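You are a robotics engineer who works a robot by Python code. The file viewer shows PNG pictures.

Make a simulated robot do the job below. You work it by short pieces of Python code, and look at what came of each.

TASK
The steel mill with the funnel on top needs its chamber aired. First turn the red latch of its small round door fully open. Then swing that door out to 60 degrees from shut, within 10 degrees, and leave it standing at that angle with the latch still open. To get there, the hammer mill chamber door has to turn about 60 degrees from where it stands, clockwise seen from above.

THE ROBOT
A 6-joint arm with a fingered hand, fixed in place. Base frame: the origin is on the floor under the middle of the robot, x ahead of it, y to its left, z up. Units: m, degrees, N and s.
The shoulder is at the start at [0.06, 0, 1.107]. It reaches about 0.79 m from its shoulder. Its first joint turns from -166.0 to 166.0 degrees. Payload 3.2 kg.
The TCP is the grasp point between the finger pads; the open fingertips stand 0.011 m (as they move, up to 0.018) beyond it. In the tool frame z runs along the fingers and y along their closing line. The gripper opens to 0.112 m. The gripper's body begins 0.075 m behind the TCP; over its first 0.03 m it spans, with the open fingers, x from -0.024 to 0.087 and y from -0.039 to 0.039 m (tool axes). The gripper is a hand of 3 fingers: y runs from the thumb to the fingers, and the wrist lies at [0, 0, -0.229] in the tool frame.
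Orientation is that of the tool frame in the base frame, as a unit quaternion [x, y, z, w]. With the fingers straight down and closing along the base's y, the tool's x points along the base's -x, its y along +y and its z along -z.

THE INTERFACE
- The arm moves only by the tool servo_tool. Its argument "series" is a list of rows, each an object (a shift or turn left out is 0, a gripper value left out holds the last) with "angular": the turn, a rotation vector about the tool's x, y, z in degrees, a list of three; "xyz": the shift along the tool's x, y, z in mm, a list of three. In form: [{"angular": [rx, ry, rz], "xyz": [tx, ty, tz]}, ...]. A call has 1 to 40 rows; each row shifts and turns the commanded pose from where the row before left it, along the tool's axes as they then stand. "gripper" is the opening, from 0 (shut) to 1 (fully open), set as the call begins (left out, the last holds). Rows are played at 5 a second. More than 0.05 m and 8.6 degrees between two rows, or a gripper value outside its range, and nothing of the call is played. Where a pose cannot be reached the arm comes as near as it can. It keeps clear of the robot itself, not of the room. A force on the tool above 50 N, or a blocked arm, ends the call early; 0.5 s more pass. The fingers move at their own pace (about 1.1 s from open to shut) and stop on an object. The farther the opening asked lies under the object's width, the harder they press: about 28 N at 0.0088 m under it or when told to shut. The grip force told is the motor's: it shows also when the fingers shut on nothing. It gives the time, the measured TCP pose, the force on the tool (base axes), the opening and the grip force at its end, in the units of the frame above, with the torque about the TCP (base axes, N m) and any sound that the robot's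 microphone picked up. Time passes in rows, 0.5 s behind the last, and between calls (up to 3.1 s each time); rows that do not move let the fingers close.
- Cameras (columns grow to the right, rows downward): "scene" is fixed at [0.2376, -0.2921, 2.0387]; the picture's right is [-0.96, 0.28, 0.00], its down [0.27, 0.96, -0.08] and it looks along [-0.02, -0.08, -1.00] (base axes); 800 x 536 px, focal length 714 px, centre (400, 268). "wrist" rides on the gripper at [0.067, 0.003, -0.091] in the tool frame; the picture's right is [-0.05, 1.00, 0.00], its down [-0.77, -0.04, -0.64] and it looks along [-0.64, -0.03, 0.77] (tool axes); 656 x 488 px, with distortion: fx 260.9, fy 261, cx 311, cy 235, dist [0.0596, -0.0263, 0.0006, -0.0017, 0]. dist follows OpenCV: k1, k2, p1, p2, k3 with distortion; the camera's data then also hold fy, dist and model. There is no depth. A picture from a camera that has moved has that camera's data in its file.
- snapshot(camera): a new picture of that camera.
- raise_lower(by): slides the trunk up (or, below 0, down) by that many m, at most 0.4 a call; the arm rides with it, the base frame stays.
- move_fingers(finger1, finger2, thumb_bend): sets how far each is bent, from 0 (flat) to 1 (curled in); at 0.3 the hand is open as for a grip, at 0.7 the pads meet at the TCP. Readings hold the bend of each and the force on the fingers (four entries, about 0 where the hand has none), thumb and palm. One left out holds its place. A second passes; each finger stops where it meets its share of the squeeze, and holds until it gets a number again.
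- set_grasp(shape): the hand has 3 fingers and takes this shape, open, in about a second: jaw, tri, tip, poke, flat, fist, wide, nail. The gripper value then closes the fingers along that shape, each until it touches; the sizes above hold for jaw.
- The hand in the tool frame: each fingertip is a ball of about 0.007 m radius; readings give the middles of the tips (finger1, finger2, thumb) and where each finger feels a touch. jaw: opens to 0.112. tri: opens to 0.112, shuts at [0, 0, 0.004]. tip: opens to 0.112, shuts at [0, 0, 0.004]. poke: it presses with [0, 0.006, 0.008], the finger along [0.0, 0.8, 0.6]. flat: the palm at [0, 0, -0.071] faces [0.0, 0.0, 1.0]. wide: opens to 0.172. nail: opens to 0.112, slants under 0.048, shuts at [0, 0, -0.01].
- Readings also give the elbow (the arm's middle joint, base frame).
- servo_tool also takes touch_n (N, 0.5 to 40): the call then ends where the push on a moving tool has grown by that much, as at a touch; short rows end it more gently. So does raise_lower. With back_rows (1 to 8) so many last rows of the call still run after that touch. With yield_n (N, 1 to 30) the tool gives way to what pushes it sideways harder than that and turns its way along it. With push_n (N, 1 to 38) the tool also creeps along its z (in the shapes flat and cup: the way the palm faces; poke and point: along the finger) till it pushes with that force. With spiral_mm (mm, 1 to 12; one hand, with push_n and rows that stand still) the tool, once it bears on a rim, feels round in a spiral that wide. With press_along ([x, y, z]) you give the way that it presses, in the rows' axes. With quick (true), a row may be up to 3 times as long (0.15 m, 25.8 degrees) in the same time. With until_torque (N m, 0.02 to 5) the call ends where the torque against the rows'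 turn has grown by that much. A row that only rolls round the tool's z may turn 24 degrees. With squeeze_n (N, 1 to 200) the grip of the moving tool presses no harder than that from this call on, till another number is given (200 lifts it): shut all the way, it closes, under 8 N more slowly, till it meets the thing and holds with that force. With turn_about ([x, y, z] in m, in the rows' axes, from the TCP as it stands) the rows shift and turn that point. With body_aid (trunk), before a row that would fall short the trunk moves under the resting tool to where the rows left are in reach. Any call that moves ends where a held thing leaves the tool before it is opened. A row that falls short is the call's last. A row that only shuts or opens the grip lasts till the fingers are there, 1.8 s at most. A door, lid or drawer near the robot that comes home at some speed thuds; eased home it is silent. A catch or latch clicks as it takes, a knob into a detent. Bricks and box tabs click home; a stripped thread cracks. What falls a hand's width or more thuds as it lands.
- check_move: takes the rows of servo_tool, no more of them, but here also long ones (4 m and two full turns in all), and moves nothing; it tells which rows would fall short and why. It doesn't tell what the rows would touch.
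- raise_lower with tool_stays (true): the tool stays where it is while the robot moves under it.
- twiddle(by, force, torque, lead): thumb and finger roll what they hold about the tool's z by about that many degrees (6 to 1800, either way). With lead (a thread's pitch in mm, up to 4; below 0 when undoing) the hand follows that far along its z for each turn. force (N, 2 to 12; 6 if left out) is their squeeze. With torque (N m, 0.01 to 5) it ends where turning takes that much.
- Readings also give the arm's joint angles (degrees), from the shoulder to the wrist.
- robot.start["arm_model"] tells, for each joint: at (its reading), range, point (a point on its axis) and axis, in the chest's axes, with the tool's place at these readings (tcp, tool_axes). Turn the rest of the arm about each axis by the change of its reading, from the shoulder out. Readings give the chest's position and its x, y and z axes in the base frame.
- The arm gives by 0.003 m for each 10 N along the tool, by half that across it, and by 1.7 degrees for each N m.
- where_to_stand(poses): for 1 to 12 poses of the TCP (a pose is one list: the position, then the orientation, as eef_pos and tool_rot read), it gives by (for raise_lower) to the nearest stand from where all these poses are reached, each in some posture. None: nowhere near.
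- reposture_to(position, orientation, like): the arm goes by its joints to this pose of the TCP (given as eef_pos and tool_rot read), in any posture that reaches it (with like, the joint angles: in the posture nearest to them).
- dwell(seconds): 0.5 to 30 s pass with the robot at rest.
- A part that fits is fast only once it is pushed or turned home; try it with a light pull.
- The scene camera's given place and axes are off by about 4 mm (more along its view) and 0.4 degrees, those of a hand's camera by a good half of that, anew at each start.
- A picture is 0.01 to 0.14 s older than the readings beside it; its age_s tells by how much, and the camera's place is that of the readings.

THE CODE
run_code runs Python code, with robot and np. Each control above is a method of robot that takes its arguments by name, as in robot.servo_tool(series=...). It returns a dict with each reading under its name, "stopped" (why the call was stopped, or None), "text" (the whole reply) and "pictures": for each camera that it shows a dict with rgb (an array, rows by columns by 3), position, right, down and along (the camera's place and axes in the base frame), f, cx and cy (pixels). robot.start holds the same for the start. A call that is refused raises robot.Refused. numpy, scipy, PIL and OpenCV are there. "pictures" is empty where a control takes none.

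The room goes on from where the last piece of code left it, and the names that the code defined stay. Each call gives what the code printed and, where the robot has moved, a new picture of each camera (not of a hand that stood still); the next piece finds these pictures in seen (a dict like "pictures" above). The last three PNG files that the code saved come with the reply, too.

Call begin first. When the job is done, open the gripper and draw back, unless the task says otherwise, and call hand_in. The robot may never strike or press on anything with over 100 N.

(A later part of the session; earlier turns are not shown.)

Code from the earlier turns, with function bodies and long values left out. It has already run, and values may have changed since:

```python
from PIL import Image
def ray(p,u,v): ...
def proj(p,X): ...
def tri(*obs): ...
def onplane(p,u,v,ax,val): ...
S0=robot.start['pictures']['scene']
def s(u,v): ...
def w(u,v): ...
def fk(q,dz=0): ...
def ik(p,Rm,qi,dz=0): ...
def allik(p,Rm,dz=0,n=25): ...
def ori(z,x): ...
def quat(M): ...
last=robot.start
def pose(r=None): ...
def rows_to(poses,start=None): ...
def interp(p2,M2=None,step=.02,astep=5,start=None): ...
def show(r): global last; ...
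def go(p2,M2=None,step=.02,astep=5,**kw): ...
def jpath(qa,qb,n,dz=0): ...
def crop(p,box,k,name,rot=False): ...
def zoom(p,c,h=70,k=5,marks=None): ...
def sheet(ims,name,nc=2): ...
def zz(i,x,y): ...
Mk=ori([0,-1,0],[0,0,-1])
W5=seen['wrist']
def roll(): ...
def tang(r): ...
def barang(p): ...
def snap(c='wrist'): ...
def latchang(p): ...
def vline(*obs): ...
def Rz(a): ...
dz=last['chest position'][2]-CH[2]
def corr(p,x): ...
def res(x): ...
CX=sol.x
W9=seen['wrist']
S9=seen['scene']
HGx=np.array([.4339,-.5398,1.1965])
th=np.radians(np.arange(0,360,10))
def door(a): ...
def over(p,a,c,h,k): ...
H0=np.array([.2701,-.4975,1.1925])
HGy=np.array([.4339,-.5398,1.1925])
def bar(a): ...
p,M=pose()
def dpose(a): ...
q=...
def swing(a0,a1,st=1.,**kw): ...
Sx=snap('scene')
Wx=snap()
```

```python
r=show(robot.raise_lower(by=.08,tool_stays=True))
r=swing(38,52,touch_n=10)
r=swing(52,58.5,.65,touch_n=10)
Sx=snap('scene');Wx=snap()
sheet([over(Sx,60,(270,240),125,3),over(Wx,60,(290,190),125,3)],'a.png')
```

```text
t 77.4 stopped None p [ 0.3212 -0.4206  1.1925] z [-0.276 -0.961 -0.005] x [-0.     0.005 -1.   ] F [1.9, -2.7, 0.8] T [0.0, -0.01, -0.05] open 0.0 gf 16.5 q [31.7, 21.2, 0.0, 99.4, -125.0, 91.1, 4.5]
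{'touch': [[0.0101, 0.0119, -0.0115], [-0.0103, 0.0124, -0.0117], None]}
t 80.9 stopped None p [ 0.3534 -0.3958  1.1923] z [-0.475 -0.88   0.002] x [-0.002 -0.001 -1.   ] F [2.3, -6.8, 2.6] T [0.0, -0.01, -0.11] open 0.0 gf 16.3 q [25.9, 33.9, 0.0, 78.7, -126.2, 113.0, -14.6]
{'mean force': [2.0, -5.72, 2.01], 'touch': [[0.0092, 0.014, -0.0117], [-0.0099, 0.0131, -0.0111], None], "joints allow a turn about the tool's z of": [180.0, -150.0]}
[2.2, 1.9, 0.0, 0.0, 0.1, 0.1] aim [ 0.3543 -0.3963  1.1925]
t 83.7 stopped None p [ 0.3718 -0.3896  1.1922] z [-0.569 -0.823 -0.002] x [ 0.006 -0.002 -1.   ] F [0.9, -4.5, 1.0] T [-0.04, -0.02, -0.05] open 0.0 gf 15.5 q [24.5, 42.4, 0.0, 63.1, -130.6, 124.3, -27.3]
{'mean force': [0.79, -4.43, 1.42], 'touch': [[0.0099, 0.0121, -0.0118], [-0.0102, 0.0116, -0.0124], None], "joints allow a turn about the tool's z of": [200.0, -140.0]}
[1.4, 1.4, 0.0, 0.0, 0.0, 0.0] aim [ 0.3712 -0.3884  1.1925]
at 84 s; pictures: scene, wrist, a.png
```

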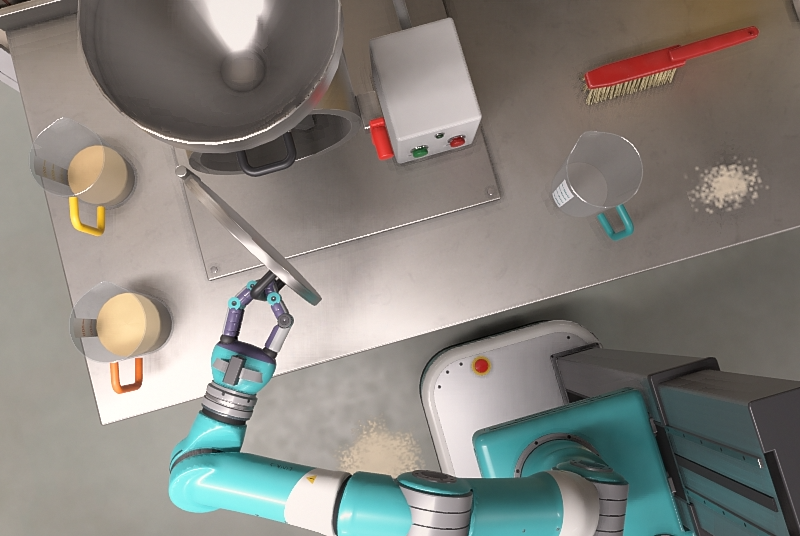

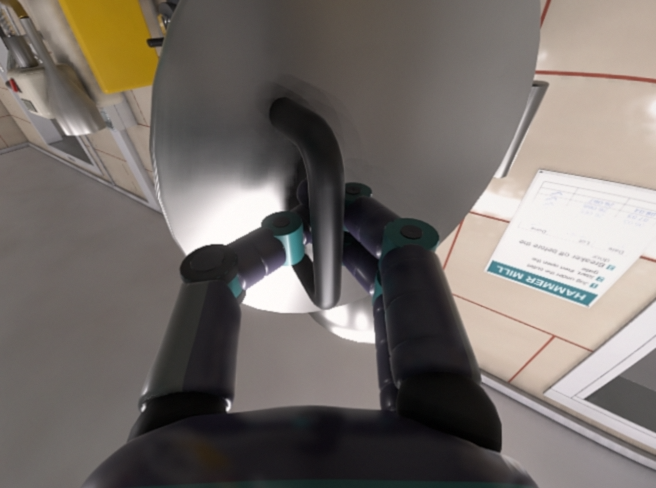

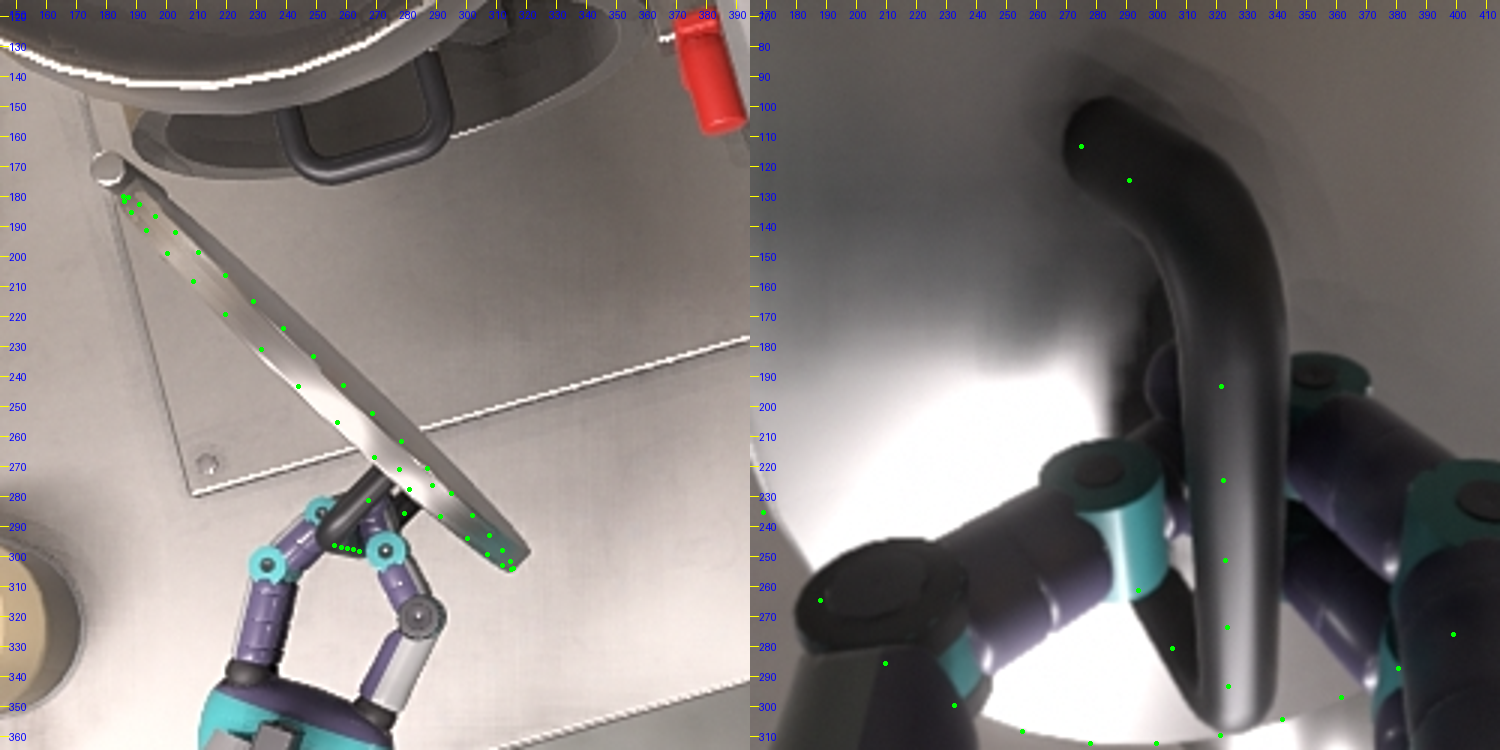

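```python
r=show(robot.servo_tool(series=[{}]*4,gripper=.13));print(r['fingertips'],r['finger forces'])
r=show(robot.servo_tool(series=[{'xyz':[0,2,-1]}]*2+[{}]*2));print(r['finger forces'])
r=show(robot.servo_tool(series=[{}]*4,gripper=.24));print(r['fingertips'],r['finger forces'])
p,M=pose();print('bar in tool',M.T@(bar(60)-p))
```

```text
t 85.9 stopped None p [ 0.3717 -0.3878  1.1921] z [-0.568 -0.823 -0.001] x [ 0.004 -0.002 -1.   ] F [-0.2, -0.4, -0.9] T [0.0, -0.02, 0.01] open 0.0148 gf 0.2 q [24.4, 42.3, 0.0, 63.4, -130.6, 124.2, -27.1]
{'mean force': [0.0, -0.84, 0.55], "joints allow a turn about the tool's z of": [200.0, -140.0]}
[[0.0109, 0.0137, 0.0042], [-0.0101, 0.0131, 0.0037], [0.0001, -0.0153, 0.0032]] [0.0, 0.0, 0.0, 0.0, 0.0, 0.0]
t 86.8 stopped None p [ 0.3765 -0.3872  1.1925] z [-0.57  -0.822  0.001] x [ 0.004 -0.004 -1.   ] F [-0.3, -0.7, -0.1] T [-0.04, -0.02, -0.01] open 0.0148 gf 0.0 q [24.2, 43.1, 0.0, 61.7, -130.9, 124.6, -28.2]
{'mean force': [-0.1, -0.18, 0.57], "joints allow a turn about the tool's z of": [200.0, -140.0]}
[0.0, 0.0, 0.0, 0.0, 0.0, 0.1]
t 88.2 stopped None p [ 0.3765 -0.3872  1.1925] z [-0.57  -0.822  0.001] x [ 0.004 -0.004 -1.   ] F [-0.3, -0.1, 0.5] T [0.01, -0.04, -0.02] open 0.0267 gf 0.0 q [24.2, 43.1, 0.0, 61.8, -130.9, 124.6, -28.2]
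{'mean force': [0.18, -0.1, -0.23], "joints allow a turn about the tool's z of": [200.0, -140.0]}
[[0.0102, 0.0192, 0.005], [-0.0096, 0.0193, 0.0038], [0.0003, -0.0205, 0.0025]] [0.0, 0.1, 0.1, 0.0, 0.0, 0.0]
bar in tool [ 0.      0.004  -0.0155]
at 88 s; pictures: scene, wrist
```

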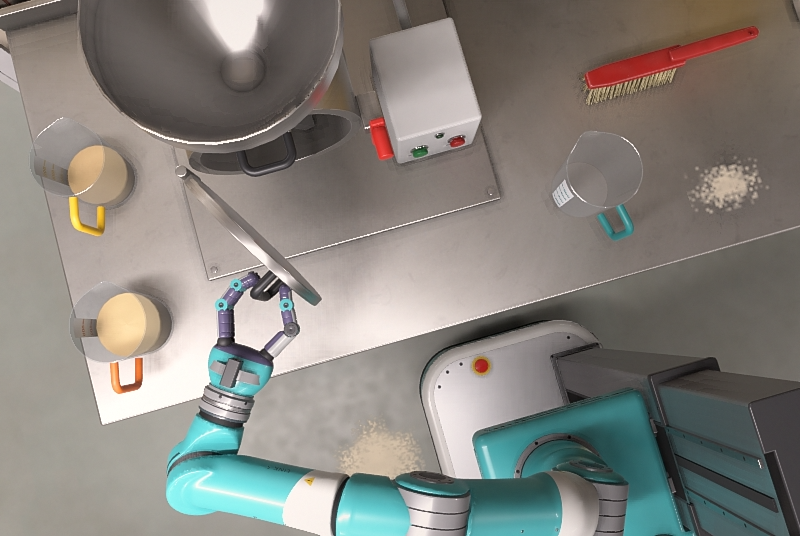

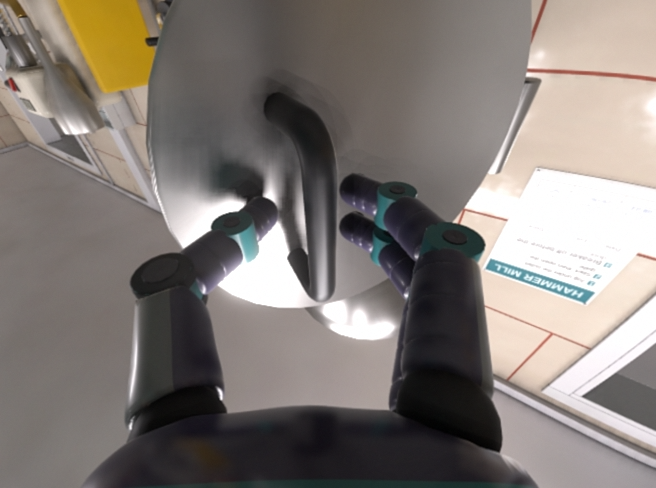

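```python
rows=[{'xyz':[0,1,-4]}]*3+[{'xyz':[0,0,-6]}]*6
print(robot.check_move(series=rows)['text'])
r=show(robot.servo_tool(series=rows,touch_n=3))
if not r['stopped']:
    path=interp([.37,-.25,1.21],Rz(-15)@Mk,step=.012,astep=3)
    # first straight out in +y, clear of the door's free edge
    p,M=pose();path=interp(p+[0,.06,0],M,step=.012);path+=interp([.38,-.22,1.21],Rz(-15)@Mk,step=.012,astep=3,start=path[-1])
    print(robot.check_move(series=rows_to(path))['text'])
```

```text
every row is in reach
fingertips at the last pose, as now bent (base frame): [[0.419, -0.366, 1.183], [0.419, -0.365, 1.203], [0.386, -0.341, 1.193]]
t 90.7 stopped None p [ 0.4057 -0.3498  1.1927] z [-0.567 -0.824  0.   ] x [ 0.005 -0.004 -1.   ] F [0.1, -0.8, 0.7] T [0.03, 0.01, -0.03] open 0.0267 gf 0.1 q [18.8, 47.0, 0.0, 54.3, -136.3, 133.7, -37.4]
{"joints allow a turn about the tool's z of": [210.0, -130.0]}
every row is in reach
fingertips at the last pose, as now bent (base frame): [[0.398, -0.23, 1.2], [0.398, -0.229, 1.22], [0.359, -0.218, 1.21]]
at 91 s; pictures: scene, wrist
```

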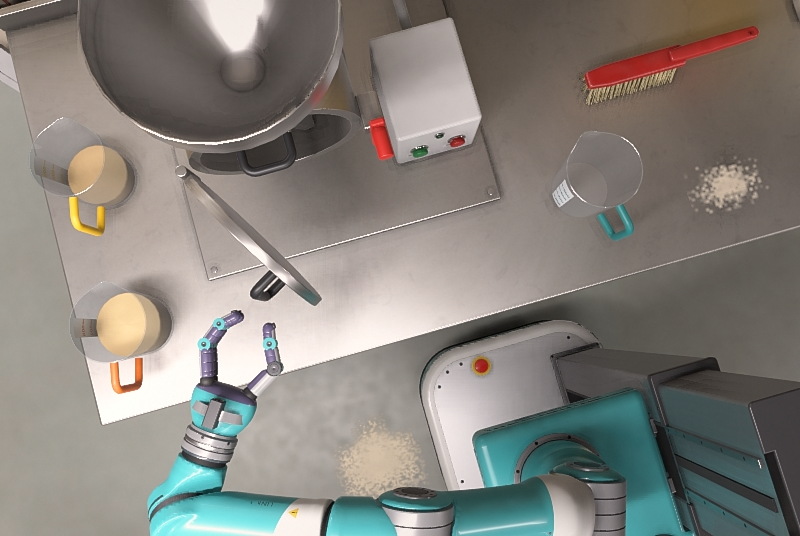

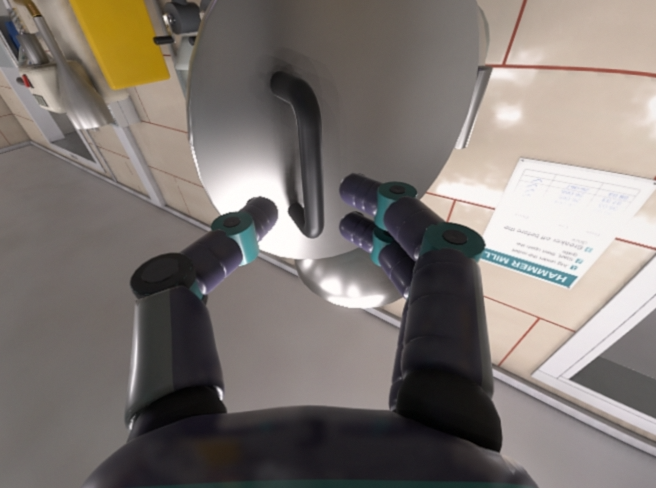

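```python
r=show(robot.servo_tool(series=rows_to(path)))
r=show(robot.servo_tool(series=[{}]*5,gripper=1))
r=show(robot.dwell(seconds=6))
Sx=snap('scene');Wx=snap()
L=np.array([[.2025,-.49,1.1955+.039],[.2025,-.527,1.1955+.052],[.2025,-.527,1.1955-.03]])
a=zoom(corr(Sx,CX),(280,210),125,3,np.r_[door(60),L])[0];b=zoom(corr(Wx,CX),proj(Wx,[.3,-.47,1.2])[0],125,3,np.r_[door(60),L])[0]
sheet([a,b],'a.png')
d=np.abs(Sx['rgb'].astype(int)-S0['rgb'].astype(int)).max(2);Image.fromarray(np.clip(d*3,0,255).astype('uint8')).save('b.png')
```

```text
t 93.7 stopped None p [ 0.3807 -0.2214  1.2097] z [-0.263 -0.965  0.001] x [-0.003 -0.001 -1.   ] F [0.4, -0.5, 0.2] T [0.02, -0.01, 0.01] open 0.0268 gf 0.1 q [0.0, 20.0, 0.0, 97.5, -130.0, 130.2, -18.9]
{"joints allow a turn about the tool's z of": [190.0, -150.0]}
t 95.8 stopped None p [ 0.3807 -0.2214  1.2096] z [-0.264 -0.965  0.001] x [-0.004  0.001 -1.   ] F [0.2, 0.0, -0.6] T [-0.01, -0.02, 0.0] open 0.1106 gf 0.0 q [0.0, 20.1, 0.0, 97.4, -130.0, 130.2, -19.0]
{'mean force': [-0.02, 0.01, -0.05], "joints allow a turn about the tool's z of": [190.0, -150.0]}
t 101.8 stopped None p [ 0.3806 -0.2214  1.2096] z [-0.264 -0.965  0.001] x [-0.004  0.001 -1.   ] F [0.1, 0.6, 0.5] T [0.0, 0.0, 0.0] open 0.1106 gf 0.0 q [0.0, 20.1, 0.0, 97.4, -130.0, 130.2, -19.0]
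{'mean force': [-0.06, -0.02, 0.08]}
at 102 s; pictures: scene, wrist, a.png, b.png
```

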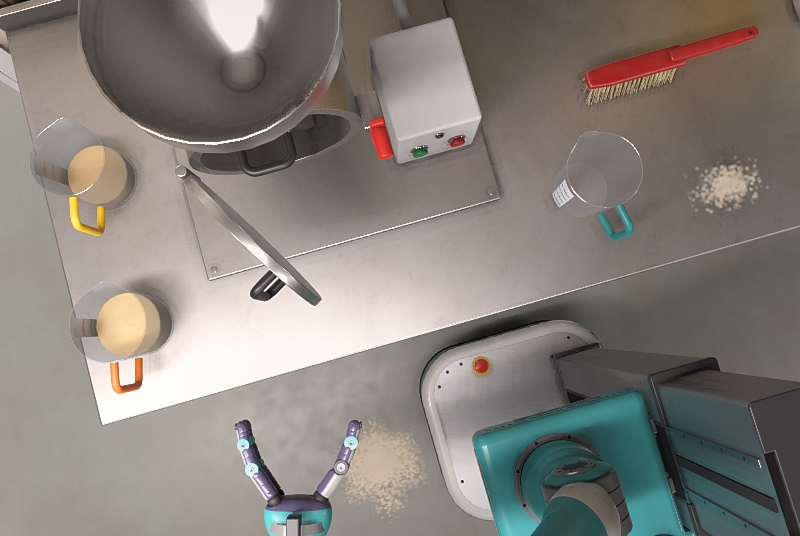

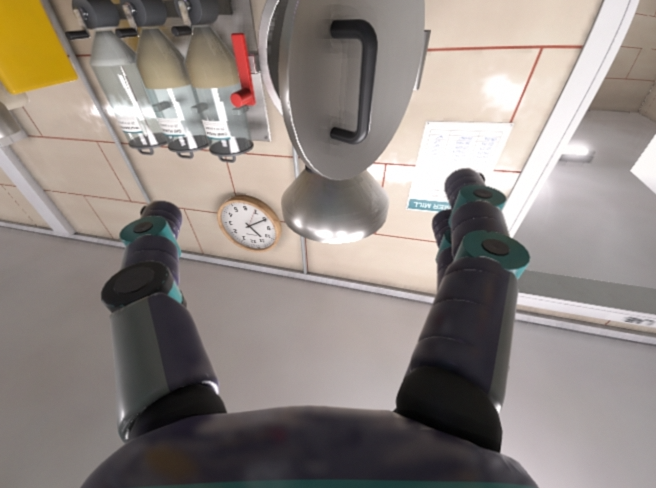

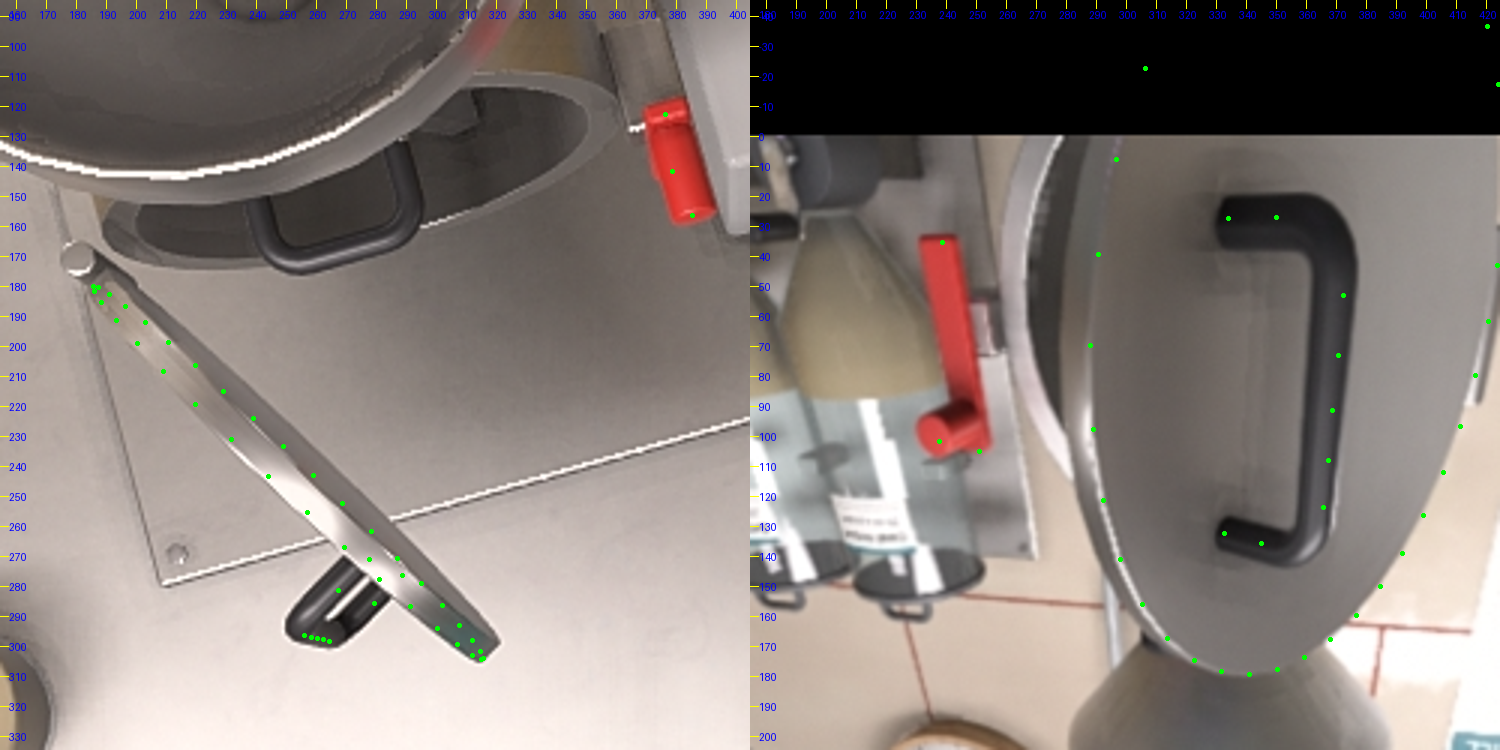

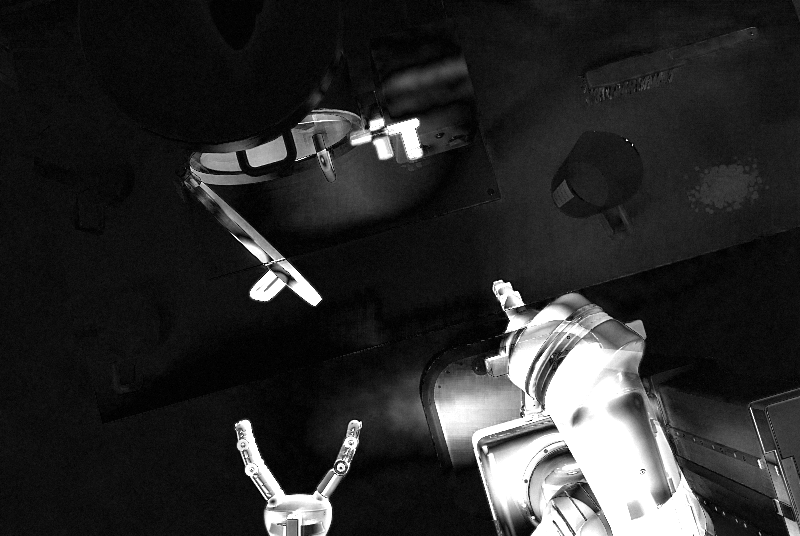

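Request:
hand_in()

```text
Handed in.
```

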